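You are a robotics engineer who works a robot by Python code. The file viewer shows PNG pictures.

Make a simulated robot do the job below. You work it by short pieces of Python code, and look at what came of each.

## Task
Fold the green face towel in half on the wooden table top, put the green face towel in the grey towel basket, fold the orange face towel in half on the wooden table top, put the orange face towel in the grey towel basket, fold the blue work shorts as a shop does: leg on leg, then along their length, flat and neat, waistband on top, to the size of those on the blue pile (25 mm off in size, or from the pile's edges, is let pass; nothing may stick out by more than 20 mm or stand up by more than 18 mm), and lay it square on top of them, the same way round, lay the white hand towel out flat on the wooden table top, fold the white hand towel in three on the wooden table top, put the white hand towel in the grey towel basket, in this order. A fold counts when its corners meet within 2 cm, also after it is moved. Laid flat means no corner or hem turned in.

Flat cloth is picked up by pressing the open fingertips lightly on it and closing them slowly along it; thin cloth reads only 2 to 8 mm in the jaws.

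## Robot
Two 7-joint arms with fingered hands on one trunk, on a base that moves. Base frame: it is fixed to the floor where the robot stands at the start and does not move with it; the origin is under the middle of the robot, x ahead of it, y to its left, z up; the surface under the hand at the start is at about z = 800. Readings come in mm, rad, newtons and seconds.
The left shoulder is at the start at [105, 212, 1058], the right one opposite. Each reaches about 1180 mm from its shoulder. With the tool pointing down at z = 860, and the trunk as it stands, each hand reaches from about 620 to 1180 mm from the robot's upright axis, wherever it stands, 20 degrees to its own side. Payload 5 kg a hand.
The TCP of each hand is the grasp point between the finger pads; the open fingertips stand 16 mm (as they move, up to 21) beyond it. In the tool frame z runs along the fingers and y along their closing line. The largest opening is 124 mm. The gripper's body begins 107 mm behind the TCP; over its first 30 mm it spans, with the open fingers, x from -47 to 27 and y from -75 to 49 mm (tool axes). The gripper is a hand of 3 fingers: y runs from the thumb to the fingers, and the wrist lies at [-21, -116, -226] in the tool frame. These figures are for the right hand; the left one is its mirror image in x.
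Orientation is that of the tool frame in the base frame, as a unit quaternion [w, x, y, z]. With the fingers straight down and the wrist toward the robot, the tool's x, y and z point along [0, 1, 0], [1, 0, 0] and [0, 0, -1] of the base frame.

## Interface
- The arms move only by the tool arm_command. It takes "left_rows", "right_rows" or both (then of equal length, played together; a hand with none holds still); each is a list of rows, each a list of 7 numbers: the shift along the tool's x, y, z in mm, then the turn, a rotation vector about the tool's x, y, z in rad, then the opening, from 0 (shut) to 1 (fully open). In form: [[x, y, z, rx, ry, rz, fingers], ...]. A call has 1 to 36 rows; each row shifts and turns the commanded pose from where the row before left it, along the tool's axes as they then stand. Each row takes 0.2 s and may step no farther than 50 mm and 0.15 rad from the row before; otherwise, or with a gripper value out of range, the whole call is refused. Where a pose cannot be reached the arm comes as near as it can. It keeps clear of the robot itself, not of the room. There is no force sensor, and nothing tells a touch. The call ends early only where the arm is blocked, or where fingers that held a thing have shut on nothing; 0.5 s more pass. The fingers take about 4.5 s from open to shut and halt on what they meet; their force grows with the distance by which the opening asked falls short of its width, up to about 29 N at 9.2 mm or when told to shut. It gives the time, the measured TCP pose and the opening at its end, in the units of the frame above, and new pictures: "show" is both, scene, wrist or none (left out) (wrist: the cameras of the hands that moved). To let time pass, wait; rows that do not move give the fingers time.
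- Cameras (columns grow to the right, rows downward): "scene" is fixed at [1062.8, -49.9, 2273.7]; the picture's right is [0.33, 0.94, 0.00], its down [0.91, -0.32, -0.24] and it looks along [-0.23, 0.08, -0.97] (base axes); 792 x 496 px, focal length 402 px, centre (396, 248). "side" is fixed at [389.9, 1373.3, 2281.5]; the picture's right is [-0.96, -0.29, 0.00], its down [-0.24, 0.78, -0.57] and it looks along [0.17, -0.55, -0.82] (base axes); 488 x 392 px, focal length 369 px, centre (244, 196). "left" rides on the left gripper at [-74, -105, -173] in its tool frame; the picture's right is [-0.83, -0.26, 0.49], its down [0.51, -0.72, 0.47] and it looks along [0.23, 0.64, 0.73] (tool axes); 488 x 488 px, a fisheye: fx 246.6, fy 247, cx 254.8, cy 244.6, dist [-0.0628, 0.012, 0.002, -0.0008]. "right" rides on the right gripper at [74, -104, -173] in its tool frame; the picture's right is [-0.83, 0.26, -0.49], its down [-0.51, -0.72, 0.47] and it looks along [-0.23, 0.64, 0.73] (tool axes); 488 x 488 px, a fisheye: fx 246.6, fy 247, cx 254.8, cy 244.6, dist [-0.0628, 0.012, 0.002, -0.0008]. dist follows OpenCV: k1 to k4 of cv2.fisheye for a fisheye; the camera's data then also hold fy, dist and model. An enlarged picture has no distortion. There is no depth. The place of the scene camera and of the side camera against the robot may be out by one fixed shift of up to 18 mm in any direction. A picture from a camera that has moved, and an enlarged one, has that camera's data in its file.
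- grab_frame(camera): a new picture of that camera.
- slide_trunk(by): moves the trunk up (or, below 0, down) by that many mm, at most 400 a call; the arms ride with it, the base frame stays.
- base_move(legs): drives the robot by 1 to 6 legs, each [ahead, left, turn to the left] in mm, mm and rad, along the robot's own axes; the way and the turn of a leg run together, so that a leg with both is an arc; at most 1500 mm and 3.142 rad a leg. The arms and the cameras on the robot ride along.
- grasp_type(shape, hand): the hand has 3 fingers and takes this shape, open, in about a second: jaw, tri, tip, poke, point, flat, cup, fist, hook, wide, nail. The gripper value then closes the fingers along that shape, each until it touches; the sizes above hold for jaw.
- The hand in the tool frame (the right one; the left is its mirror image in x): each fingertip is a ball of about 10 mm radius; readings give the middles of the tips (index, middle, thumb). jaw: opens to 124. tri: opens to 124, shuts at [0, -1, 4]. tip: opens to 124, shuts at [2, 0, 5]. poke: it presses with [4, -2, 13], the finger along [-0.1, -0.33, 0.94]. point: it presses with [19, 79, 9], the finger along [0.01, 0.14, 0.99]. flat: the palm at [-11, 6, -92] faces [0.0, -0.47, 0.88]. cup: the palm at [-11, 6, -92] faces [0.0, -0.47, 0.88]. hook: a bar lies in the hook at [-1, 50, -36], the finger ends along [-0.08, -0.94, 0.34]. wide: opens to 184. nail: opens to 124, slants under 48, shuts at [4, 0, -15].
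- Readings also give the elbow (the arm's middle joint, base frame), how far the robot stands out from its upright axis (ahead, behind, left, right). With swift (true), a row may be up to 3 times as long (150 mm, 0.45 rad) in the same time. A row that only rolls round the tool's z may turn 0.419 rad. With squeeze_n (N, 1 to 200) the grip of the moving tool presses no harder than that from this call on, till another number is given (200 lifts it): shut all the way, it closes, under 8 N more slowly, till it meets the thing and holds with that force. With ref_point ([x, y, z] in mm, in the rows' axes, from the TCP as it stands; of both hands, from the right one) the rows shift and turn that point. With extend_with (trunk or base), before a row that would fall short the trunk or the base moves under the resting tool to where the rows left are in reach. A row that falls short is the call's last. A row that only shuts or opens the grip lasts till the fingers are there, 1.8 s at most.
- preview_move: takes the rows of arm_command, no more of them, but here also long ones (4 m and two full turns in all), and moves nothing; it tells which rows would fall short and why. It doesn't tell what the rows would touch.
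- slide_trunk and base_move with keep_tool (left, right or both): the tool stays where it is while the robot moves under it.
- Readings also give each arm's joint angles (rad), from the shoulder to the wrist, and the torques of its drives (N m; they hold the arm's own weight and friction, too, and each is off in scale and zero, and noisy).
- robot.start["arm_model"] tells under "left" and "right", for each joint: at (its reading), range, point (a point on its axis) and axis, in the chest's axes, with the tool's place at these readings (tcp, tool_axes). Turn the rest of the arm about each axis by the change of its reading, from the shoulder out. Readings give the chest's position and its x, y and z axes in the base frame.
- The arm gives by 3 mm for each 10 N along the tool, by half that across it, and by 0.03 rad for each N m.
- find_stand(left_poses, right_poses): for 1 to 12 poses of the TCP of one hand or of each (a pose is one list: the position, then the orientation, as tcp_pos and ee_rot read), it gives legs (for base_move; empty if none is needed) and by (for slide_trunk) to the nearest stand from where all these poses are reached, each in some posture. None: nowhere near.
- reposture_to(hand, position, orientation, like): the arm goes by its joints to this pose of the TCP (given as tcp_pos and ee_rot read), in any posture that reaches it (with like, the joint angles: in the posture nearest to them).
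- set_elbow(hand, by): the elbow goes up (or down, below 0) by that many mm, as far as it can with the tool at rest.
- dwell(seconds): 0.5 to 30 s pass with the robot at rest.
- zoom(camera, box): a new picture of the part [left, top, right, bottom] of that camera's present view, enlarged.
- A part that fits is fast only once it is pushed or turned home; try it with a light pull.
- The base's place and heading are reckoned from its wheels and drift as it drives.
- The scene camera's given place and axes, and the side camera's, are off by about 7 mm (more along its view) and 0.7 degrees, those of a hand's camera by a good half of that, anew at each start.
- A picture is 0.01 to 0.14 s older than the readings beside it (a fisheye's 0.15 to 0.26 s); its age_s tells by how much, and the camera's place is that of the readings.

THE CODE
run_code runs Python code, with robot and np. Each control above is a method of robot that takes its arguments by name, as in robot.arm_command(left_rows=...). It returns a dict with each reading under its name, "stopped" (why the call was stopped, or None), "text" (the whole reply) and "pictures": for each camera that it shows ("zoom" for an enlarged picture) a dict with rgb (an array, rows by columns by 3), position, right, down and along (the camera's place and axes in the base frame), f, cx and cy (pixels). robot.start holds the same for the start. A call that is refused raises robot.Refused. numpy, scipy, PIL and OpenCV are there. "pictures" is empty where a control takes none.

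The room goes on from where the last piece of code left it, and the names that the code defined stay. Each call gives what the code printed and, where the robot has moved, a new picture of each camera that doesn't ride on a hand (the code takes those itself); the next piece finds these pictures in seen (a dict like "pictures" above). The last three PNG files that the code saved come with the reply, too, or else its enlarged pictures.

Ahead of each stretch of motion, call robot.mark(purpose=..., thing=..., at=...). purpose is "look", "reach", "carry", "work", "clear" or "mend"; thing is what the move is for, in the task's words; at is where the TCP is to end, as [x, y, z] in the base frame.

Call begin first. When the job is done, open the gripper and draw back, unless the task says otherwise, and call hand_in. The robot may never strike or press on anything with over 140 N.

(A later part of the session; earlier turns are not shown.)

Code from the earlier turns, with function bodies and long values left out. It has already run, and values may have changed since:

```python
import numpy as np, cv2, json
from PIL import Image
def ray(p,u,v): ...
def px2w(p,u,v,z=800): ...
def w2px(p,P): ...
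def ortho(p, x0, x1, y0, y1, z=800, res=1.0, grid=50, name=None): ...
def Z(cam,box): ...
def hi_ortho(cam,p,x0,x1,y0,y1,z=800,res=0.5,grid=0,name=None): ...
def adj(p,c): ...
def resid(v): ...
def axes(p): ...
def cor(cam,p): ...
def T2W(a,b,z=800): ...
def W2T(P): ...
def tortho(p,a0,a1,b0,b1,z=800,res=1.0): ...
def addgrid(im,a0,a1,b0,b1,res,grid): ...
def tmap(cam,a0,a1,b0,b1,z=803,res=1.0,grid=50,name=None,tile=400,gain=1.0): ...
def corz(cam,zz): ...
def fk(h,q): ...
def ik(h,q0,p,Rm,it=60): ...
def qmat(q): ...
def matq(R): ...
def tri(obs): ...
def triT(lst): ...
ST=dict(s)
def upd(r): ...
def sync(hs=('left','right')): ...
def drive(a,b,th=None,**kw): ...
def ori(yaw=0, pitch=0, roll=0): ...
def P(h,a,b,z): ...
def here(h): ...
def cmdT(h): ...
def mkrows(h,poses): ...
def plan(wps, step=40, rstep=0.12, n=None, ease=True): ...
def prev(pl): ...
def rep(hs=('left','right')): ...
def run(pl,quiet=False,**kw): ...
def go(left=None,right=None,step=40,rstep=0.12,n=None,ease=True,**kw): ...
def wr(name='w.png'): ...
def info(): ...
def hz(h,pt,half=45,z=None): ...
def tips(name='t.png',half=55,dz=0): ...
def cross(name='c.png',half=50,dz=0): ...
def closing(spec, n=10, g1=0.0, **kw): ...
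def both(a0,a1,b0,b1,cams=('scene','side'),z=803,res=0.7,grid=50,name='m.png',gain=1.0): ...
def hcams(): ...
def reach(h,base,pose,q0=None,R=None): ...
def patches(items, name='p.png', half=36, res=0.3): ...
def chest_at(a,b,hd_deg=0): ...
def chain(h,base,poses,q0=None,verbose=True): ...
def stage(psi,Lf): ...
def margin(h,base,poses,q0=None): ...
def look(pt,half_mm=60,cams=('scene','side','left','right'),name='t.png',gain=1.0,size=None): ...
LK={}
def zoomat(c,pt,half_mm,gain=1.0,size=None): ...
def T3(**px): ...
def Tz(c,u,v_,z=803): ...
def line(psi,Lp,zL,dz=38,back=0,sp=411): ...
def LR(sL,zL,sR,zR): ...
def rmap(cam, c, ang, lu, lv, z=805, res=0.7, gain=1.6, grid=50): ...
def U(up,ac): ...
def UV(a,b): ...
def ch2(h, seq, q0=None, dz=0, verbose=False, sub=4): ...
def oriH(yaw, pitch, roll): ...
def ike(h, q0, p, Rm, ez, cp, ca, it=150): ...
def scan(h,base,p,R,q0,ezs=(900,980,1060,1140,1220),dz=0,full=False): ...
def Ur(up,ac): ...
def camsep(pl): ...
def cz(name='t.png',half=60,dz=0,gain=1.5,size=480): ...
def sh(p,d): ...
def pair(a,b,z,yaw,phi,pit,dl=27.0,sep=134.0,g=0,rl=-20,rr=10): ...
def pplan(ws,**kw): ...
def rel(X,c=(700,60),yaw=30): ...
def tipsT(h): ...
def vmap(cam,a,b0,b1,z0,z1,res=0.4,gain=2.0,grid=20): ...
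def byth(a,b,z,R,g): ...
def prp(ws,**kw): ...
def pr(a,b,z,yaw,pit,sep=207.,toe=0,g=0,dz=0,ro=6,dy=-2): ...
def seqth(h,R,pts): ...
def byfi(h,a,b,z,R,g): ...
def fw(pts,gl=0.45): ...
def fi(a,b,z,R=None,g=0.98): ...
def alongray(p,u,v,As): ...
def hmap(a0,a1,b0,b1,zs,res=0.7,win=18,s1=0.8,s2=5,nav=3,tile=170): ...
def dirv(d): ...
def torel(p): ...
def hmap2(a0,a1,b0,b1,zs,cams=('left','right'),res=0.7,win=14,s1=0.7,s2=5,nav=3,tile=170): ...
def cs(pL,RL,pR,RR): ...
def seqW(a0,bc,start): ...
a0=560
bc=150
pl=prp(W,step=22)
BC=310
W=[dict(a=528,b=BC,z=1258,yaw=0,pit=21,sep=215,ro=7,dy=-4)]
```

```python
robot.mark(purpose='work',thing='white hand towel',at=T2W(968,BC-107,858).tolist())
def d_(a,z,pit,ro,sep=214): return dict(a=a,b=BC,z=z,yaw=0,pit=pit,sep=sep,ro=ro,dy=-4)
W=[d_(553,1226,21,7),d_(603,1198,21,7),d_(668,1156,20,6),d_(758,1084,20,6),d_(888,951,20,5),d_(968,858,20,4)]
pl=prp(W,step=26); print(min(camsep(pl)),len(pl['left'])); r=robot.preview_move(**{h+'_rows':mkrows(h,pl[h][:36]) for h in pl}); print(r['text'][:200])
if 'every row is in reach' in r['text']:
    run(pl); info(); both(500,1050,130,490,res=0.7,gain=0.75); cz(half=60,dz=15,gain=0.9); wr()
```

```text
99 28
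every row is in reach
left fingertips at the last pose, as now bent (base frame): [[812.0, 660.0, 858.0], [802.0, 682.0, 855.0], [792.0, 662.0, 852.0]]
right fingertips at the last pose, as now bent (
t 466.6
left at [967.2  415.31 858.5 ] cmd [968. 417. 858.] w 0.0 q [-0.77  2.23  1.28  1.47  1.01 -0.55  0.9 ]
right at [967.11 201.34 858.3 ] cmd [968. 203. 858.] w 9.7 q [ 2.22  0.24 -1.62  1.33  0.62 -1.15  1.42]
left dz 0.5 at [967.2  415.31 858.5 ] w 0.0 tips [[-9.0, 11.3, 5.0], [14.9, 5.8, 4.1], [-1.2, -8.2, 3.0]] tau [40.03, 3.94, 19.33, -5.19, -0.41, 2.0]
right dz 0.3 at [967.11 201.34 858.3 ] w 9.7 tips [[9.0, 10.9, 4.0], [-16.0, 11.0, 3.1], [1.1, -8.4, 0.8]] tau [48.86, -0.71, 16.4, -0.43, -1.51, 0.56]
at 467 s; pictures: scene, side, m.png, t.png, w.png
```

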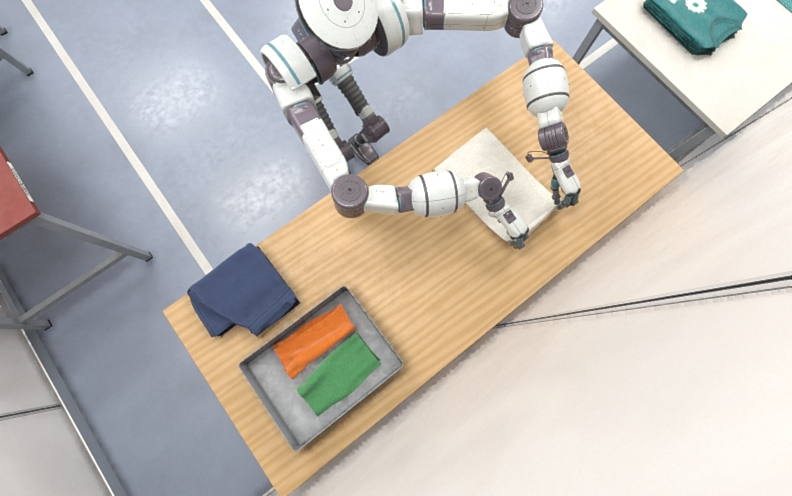

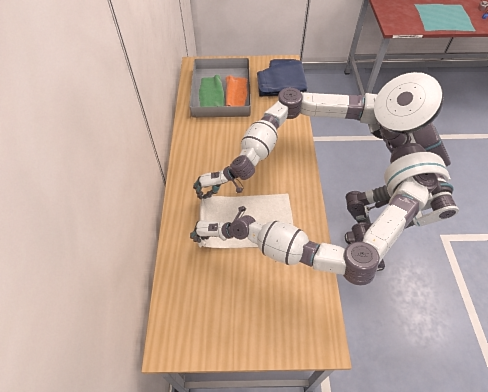

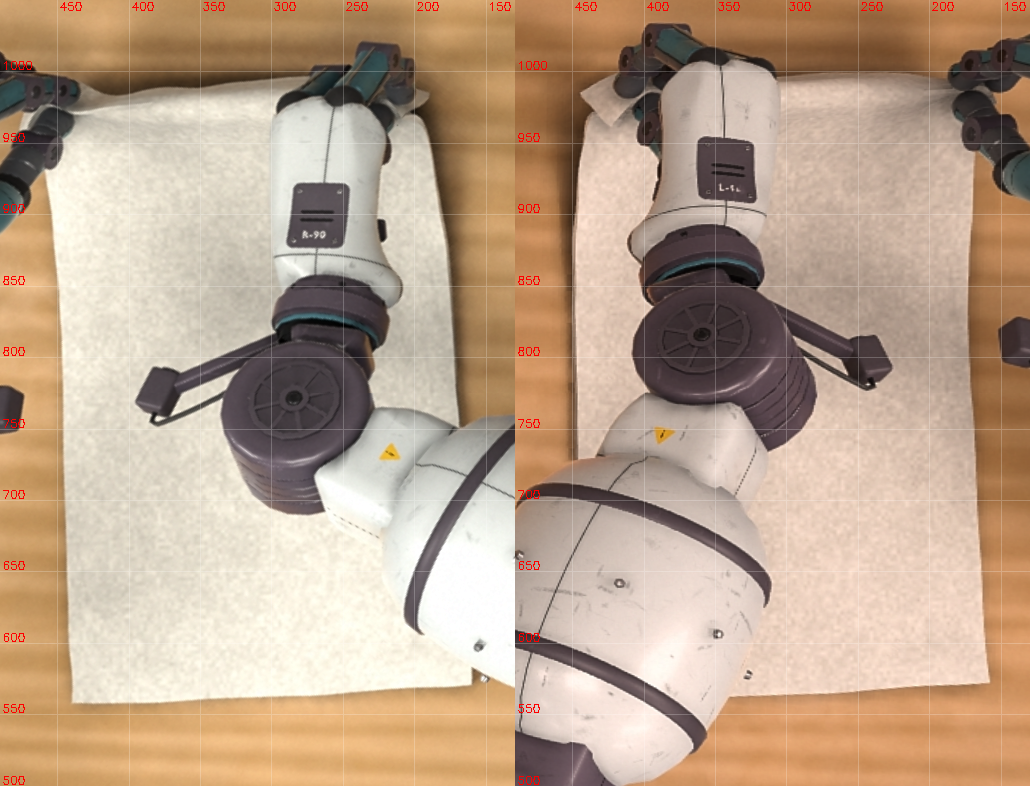

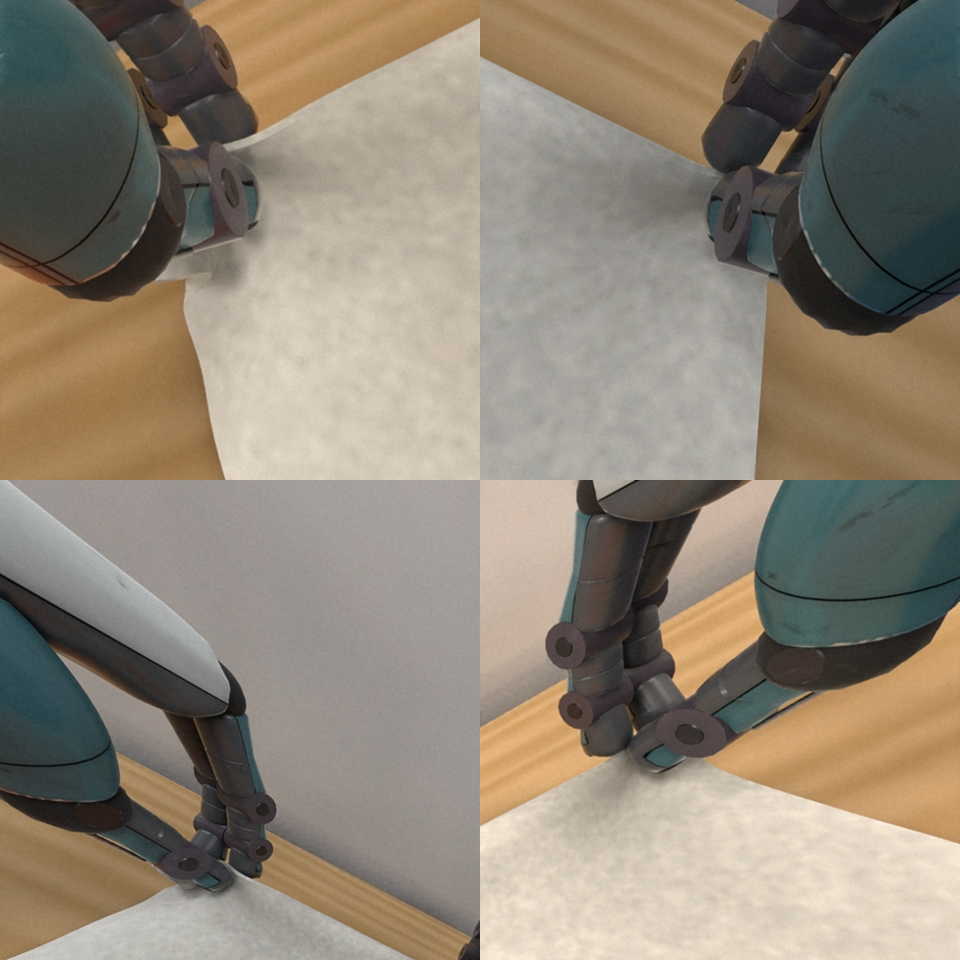

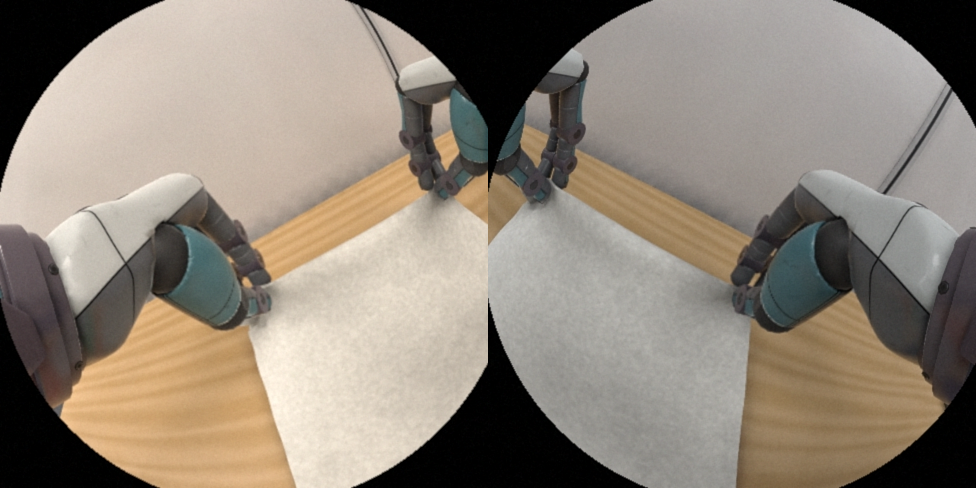

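```python
look(tuple(here('left')+[10,5,-15]),50,cams=('scene','side'),gain=0.8,size=600,name='t.png'); LK3=dict(LK)
look(tuple(here('right')+[10,-5,-15]),50,cams=('scene','side'),gain=0.8,size=600,name='t2.png'); LK4=dict(LK)
a=np.array(Image.open('t.png')); b=np.array(Image.open('t2.png')); Image.fromarray(np.vstack([a,b])).save('t.png')
patches([('scene',559,440,802),('side',572,160,802),('left',559,440,802),('right',572,160,802),('scene',850,450,803),('side',850,450,803),('left',850,450,803),('right',850,172,803)])
print(tipsT('left'),tipsT('right'))
```

```text
[[978.6 405.2 858.3]
 [975.4 429.4 855.6]
 [960.4 414.3 853. ]] [[979.1 209.8 858.9]
 [977.8 184.8 858.1]
 [959.6 203.  854.8]]
at 467 s; pictures: t2.png, t.png, p.png
```

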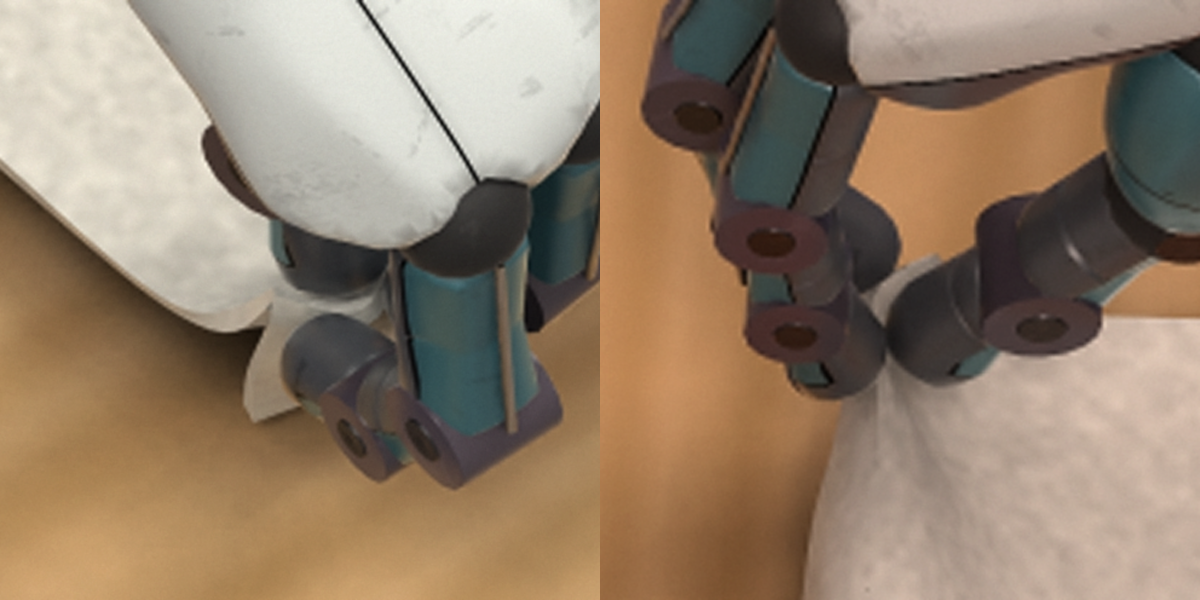

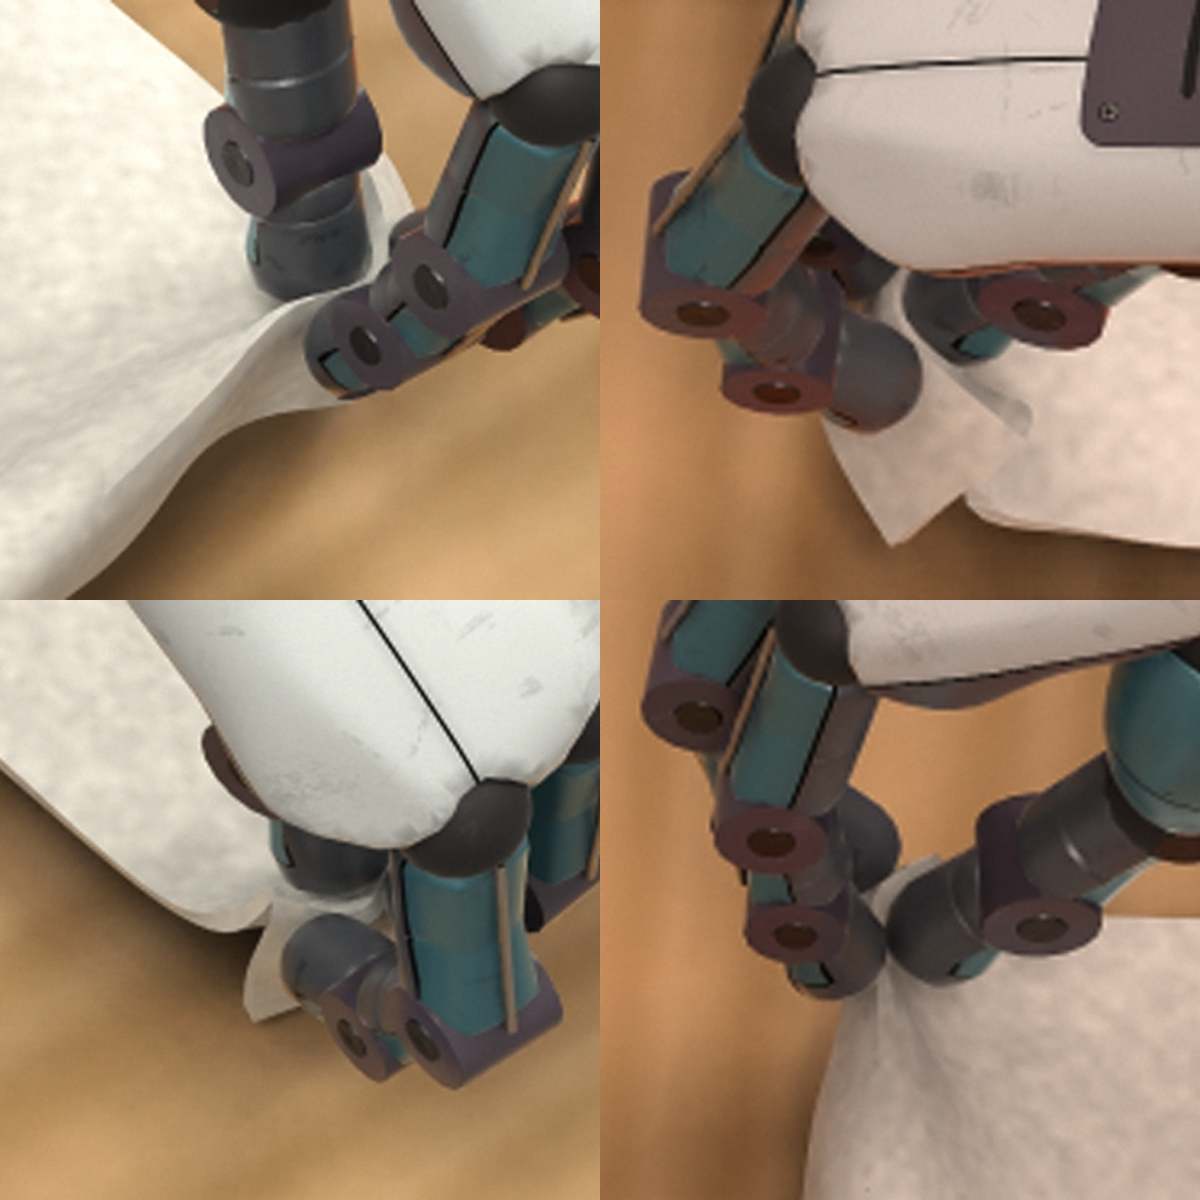

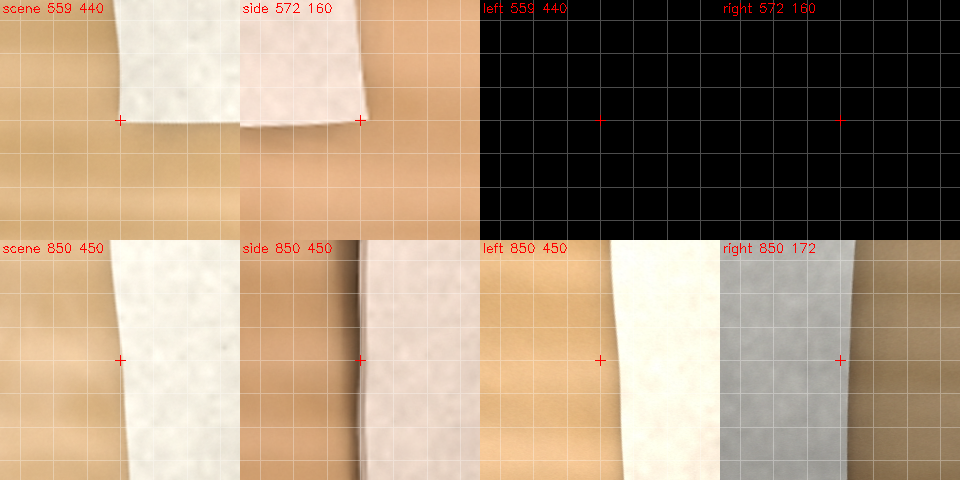

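```python
LK.update(LK4)
for z in(825,835,845): print('R corner',z,Tz('scene',258,420,z), 'R hem mid', Tz('side',215,560,z))
LK.update(LK3)
for z in(825,835,845): print('L corner',z,Tz('side',293,545,z))
base=(-41.3,70.1,-0.2)
for a,pit in((985,10),(975,0),(995,-3),(1005,-3),(1010,0),(1020,3)):
    w=dict(a=a,b=BC,z=815,yaw=0,pit=pit,sep=214,ro=4,dy=-2)
    print(a,pit,[round(ch2(h,[(base,pr(**w)[i][:3],pr(**w)[i][3])])[0],2) for h,i in(('left',0),('right',1))])
```

```text
R corner 825 [986.5 182.1 825. ] R hem mid [994.6 240.5 825. ]
R corner 835 [986.7 178.3 835. ] R hem mid [993.2 247.1 835. ]
R corner 845 [986.8 174.5 845. ] R hem mid [991.8 253.7 845. ]
L corner 825 [981.5 456.3 825. ]
L corner 835 [980.2 461.4 835. ]
L corner 845 [978.8 466.4 845. ]
985 10 [np.float64(0.23), np.float64(0.52)]
975 0 [np.float64(0.17), np.float64(0.48)]
995 -3 [np.float64(0.1), np.float64(0.4)]
1005 -3 [np.float64(0.07), np.float64(0.37)]
1010 0 [np.float64(0.09), np.float64(0.39)]
1020 3 [np.float64(0.09), np.float64(0.4)]
at 467 s; pictures: none, as the robot has not moved
```

```python
robot.mark(purpose='work',thing='white hand towel',at=T2W(966,BC-107,816).tolist())
W=[d_(974,836,18,4),dict(d_(968,821,9,4),dz=-2),dict(d_(966,815.5,-2,4),dz=-2)]
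pl=prp(W,step=8,rstep=0.08); print(camsep(pl))
run(pl); info()
look(tuple(here('left')+[10,5,-10]),50,cams=('scene','side'),gain=0.8,size=600,name='t.png'); LK3=dict(LK)
look(tuple(here('right')+[10,-5,-10]),50,cams=('scene','side'),gain=0.8,size=600,name='t2.png'); LK4=dict(LK)
a=np.array(Image.open('t.png')); b=np.array(Image.open('t2.png')); Image.fromarray(np.vstack([a,b])).save('t2.png'); cz(half=60,dz=10,gain=0.8)
```

```text
[99, 99, 99, 99, 99, 99, 99, 99, 99, 99]
t 469.3
left at [965.14 415.11 816.3 ] cmd [966.  417.  814.5] w 0.0 q [-0.76  2.39  1.24  1.19  1.58 -0.82  0.44]
right at [964.92 201.71 819.3 ] cmd [966.  203.  816.5] w 9.7 q [ 2.2   0.14 -1.54  1.03  1.05 -1.2   1.08]
left dz 1.8 at [965.14 415.11 816.3 ] w 0.0 tips [[-9.0, 11.3, 5.0], [14.5, 6.2, 2.8], [-2.3, -9.5, 3.0]] tau [42.93, 3.35, 14.91, -5.62, -0.07, 0.96]
right dz 2.8 at [964.92 201.71 819.3 ] w 9.7 tips [[9.0, 10.9, 4.0], [-16.0, 11.0, 3.1], [1.1, -8.4, 0.8]] tau [47.86, -0.59, 12.67, 0.98, -0.43, 0.55]
at 469 s; pictures: scene, side, t2.png, t.png
```

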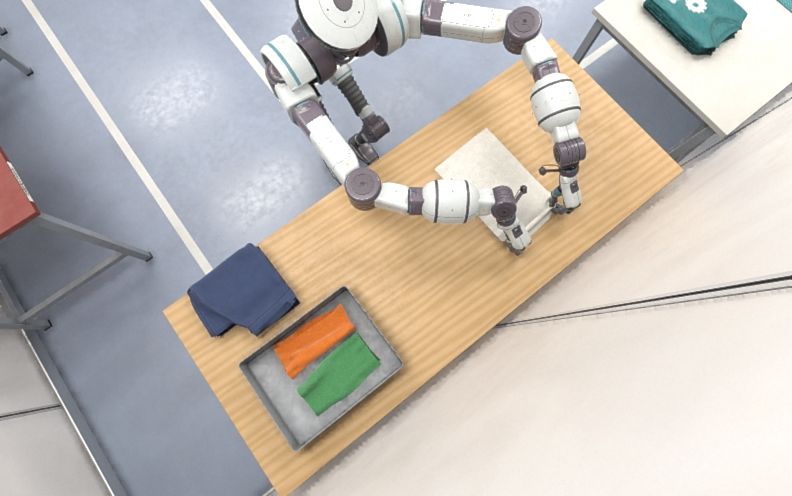

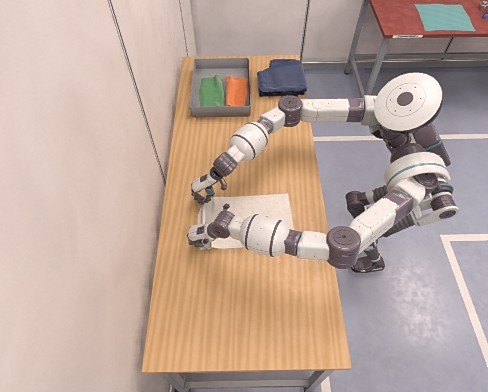

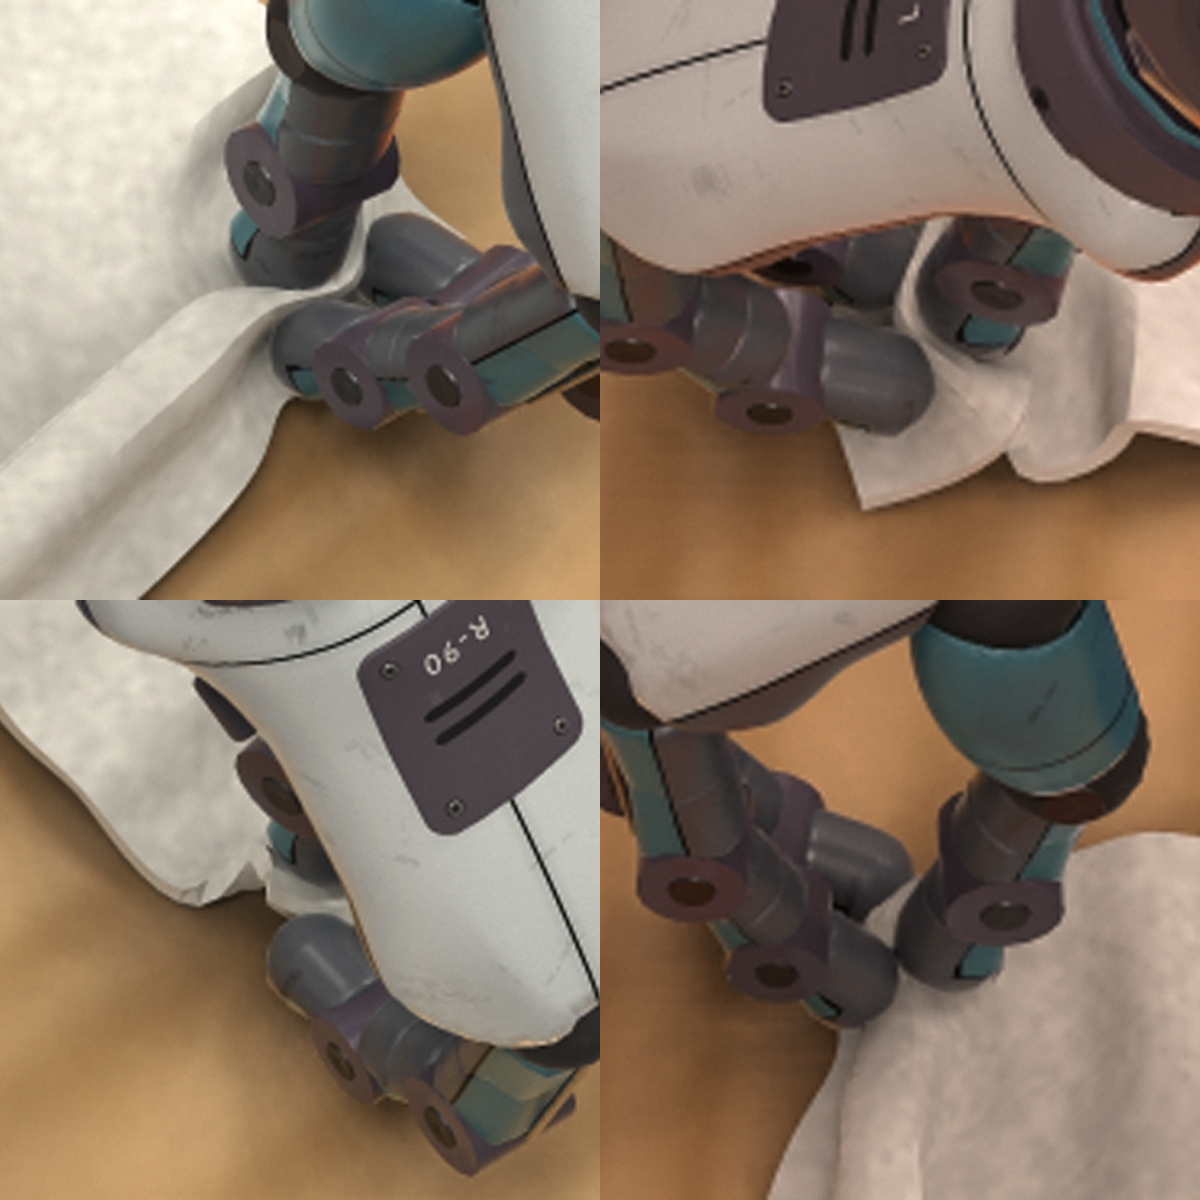

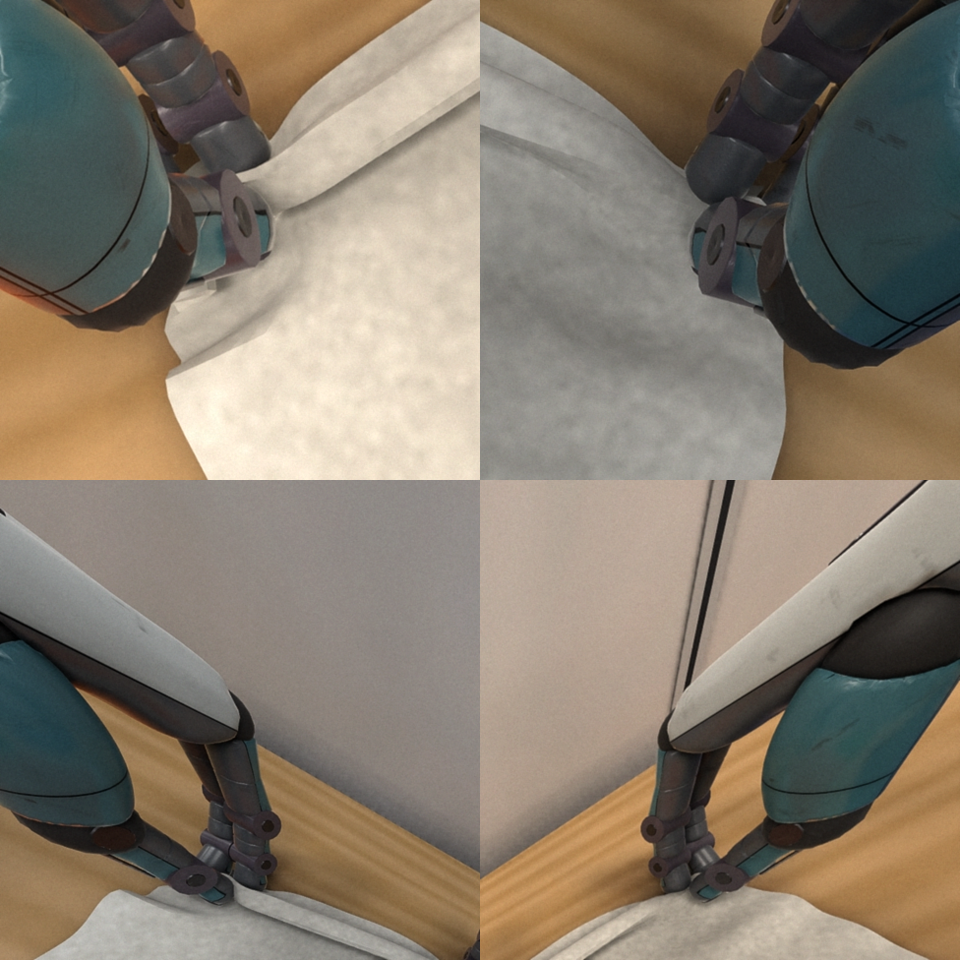

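```python
robot.mark(purpose='work',thing='white hand towel',at=T2W(950,205,818).tolist())
bR=204
go(right=[(971,bR,828,ori(-4,10,4),0),(981,bR,838,ori(-4,24,4),0),(974,bR,829,ori(-4,24,4),0),(958,bR,822,ori(-4,16,4),0),(950,bR,817.5,ori(-4,2,4),0)],step=7,rstep=0.09); info()
look(tuple(here('right')+[10,-5,-10]),50,gain=0.8,size=600,name='t2.png'); LK4=dict(LK)
```

```text
t 472.6
right at [949.22 202.11 820.7 ] cmd [950.  204.  817.5] w 3.4 q [ 2.2   0.19 -1.56  1.17  0.96 -1.2   1.19]
left dz 1.9 at [965.02 415.05 816.4 ] w 0.0 tips [[-9.0, 11.3, 5.0], [14.5, 6.2, 2.8], [-2.3, -9.5, 3.0]] tau [42.09, 2.71, 15.11, -6.18, 0.01, 1.02]
right dz 3.2 at [949.22 202.11 820.7 ] w 3.4 tips [[7.9, 9.1, 5.0], [-15.9, 9.9, 3.9], [-0.6, -8.5, 2.4]] tau [45.73, -1.38, 13.96, 0.98, -0.63, 0.13]
at 473 s; pictures: scene, side, t2.png
```

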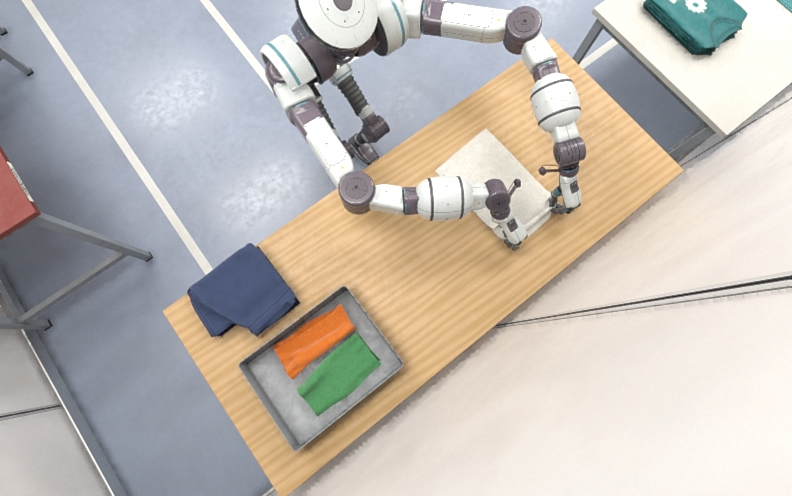

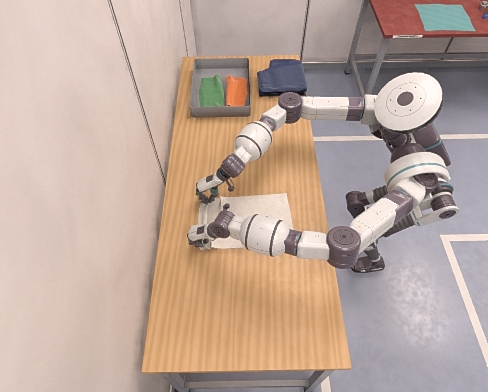

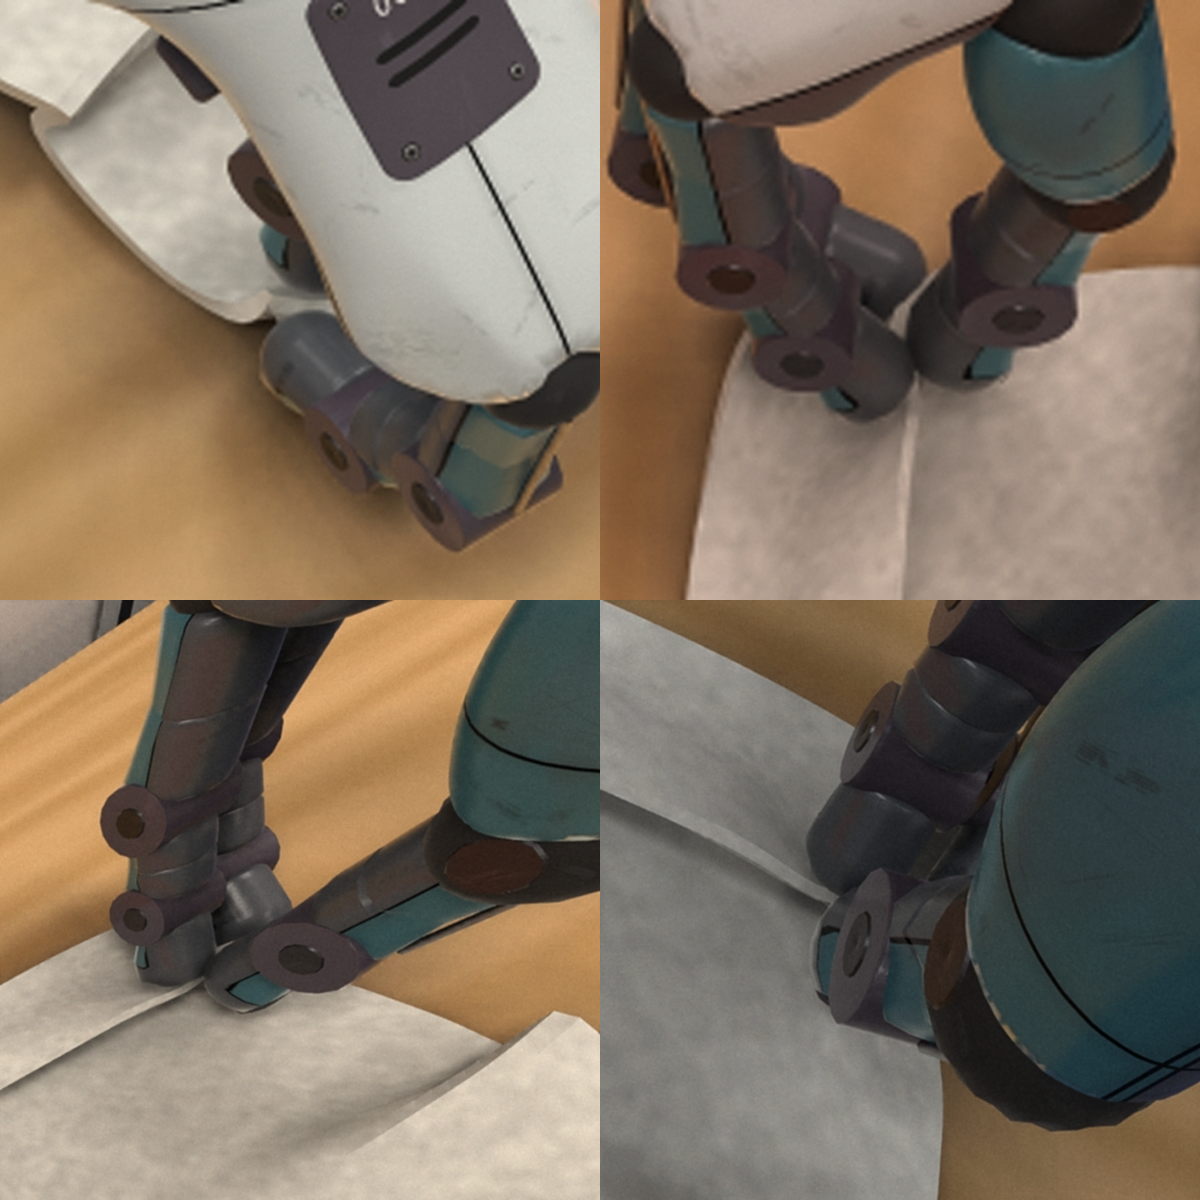

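```python
def avgz(c,pt,half,n=6,size=700,gain=1.3): return np.mean([zoomat(c,pt,half,gain,size).astype(np.float32) for _ in range(n)],0).astype(np.uint8)
Image.fromarray(np.hstack([avgz('scene',(960,185,808),30),avgz('side',(965,190,808),30)])).save('t.png')
Image.fromarray(np.hstack([avgz('left',(960,190,808),25),avgz('right',(960,190,808),25)])).save('t2.png')
```

```text
at 473 s; pictures: t.png, t2.png
```

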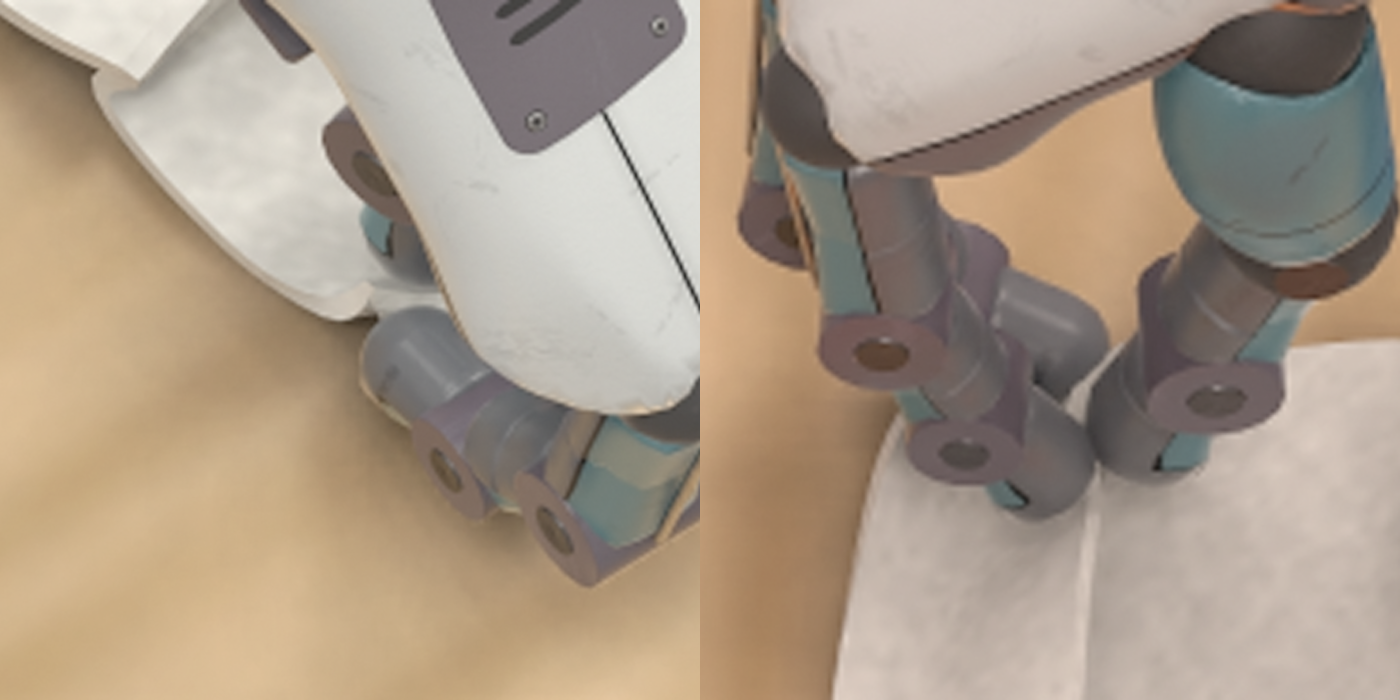

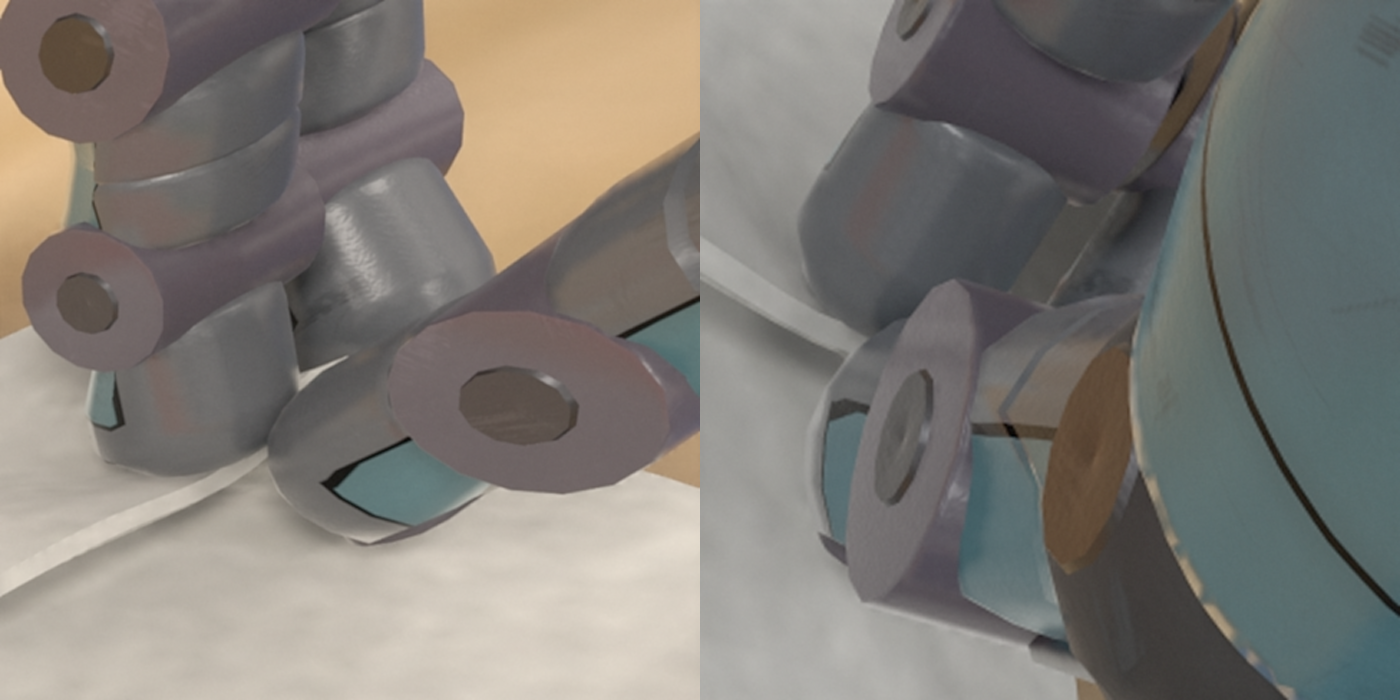

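```python
robot.mark(purpose='mend',thing='white hand towel',at=T2W(968,205,852).tolist())
go(right=[(954,205,830,ori(-4,10,4),0),(968,207,852,ori(-4,38,6),0)],step=8,rstep=0.1); info()
p=tuple(here('right')+[8,-10,-12])
Image.fromarray(np.vstack([np.hstack([avgz('scene',p,35,3,600,1.0),avgz('side',p,35,3,600,1.0)]),np.hstack([avgz('left',p,35,2,600,1.0),avgz('right',p,35,2,600,1.0)])])).save('t.png')
```

```text
t 475.3
right at [967.86 205.08 852.3 ] cmd [968. 207. 852.] w 3.5 q [ 2.18  0.27 -1.71  1.45  0.19 -1.15  1.71]
left dz 1.7 at [965.14 415.11 816.2 ] w 0.0 tips [[-9.0, 11.3, 5.0], [14.5, 6.2, 2.8], [-2.3, -9.5, 3.0]] tau [42.25, 3.27, 15.16, -5.98, -0.07, 1.21]
right dz 0.3 at [967.86 205.08 852.3 ] w 3.5 tips [[8.1, 6.6, 3.0], [-15.9, 9.9, 3.9], [-0.2, -6.0, 0.7]] tau [47.98, -0.83, 20.19, 0.31, -1.6, -0.07]
at 475 s; pictures: scene, side, t.png
```

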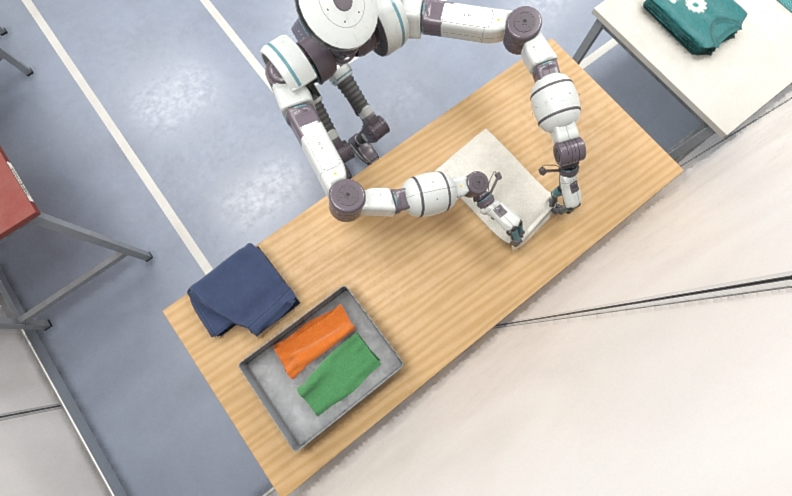

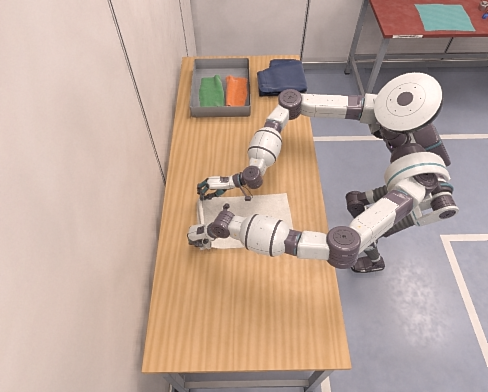

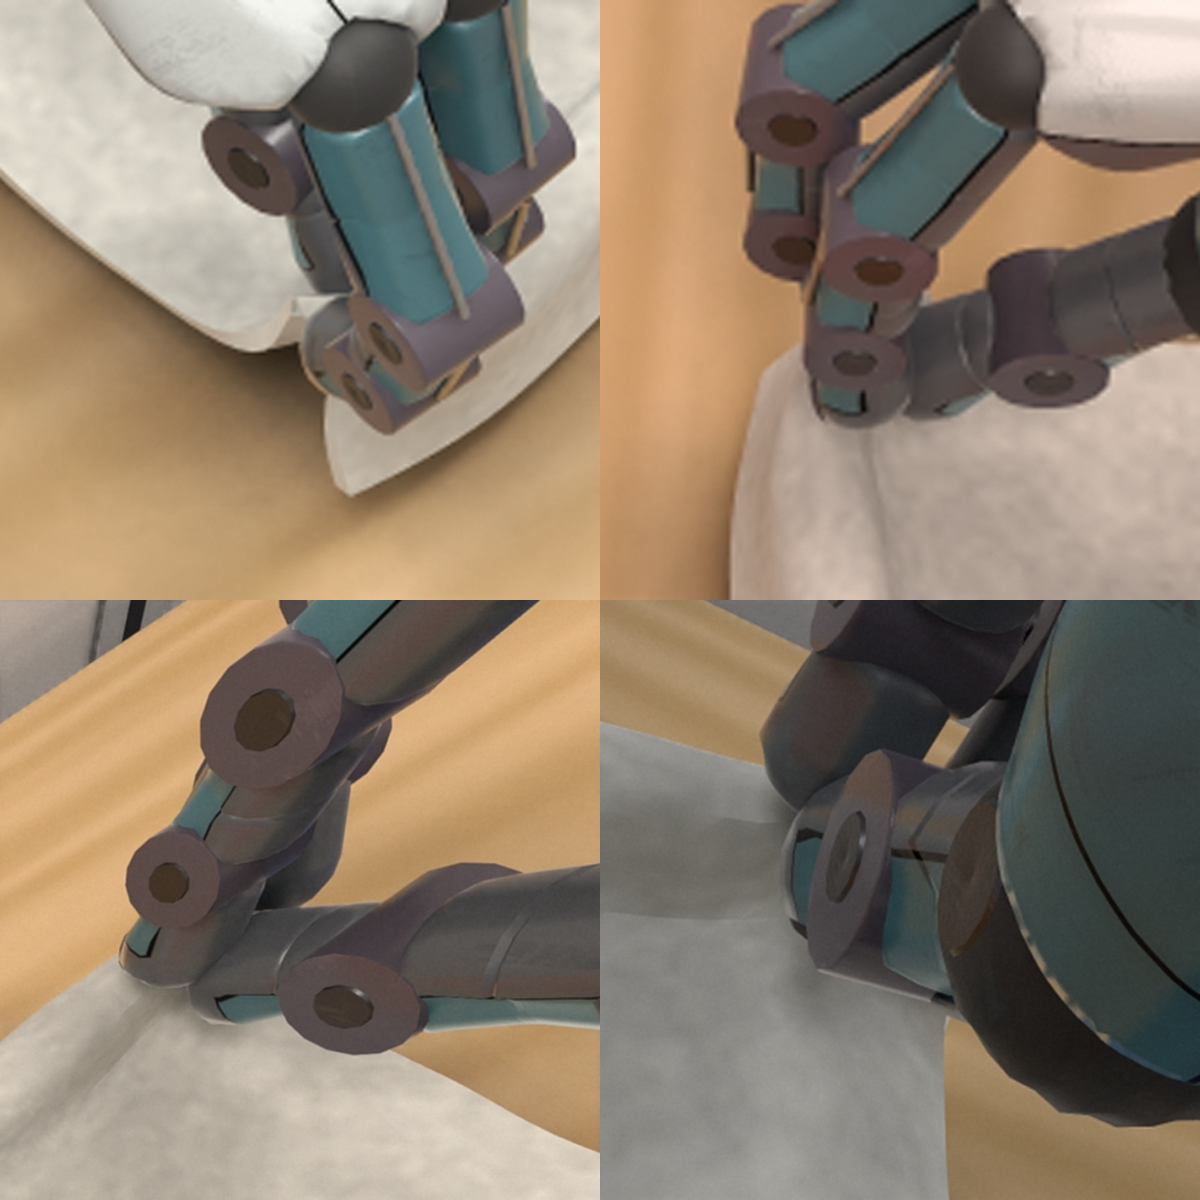

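```python
for z in(810,820,830,840): print(z,Tz('scene',350,495,z))
go(right=[(963,207,836,ori(-4,37,6),0),(956,207,826,ori(-4,24,5),0),(952,207,821,ori(-4,10,4),0),(951,207,818.5,ori(-4,-1,4),0)],step=7,rstep=0.09); info()
p=tuple(here('right')+[10,-10,-10])
Image.fromarray(np.vstack([np.hstack([avgz('scene',p,35,3,600,1.0),avgz('side',p,35,3,600,1.0)]),np.hstack([avgz('left',p,35,2,600,1.0),avgz('right',p,35,2,600,1.0)])])).save('t.png')
```

```text
810 [1008.6  189.4  810. ]
820 [1008.6  185.6  820. ]
830 [1008.6  181.7  830. ]
840 [1008.5  177.9  840. ]
t 478.4
right at [950.59 205.14 820.7 ] cmd [951.  207.  818.5] w 3.6 q [ 2.21  0.16 -1.57  1.1   1.04 -1.2   1.14]
left dz 1.8 at [964.86 415.2  816.3 ] w 0.0 tips [[-9.0, 11.3, 5.0], [14.5, 6.2, 2.8], [-2.3, -9.5, 3.0]] tau [42.96, 2.98, 15.44, -5.92, -0.03, 1.13]
right dz 2.2 at [950.59 205.14 820.7 ] w 3.6 tips [[8.1, 6.6, 3.0], [-15.9, 9.9, 3.9], [0.3, -7.4, 2.3]] tau [47.17, -0.14, 14.46, -0.33, -0.71, 0.48]
at 478 s; pictures: scene, side, t.png
```

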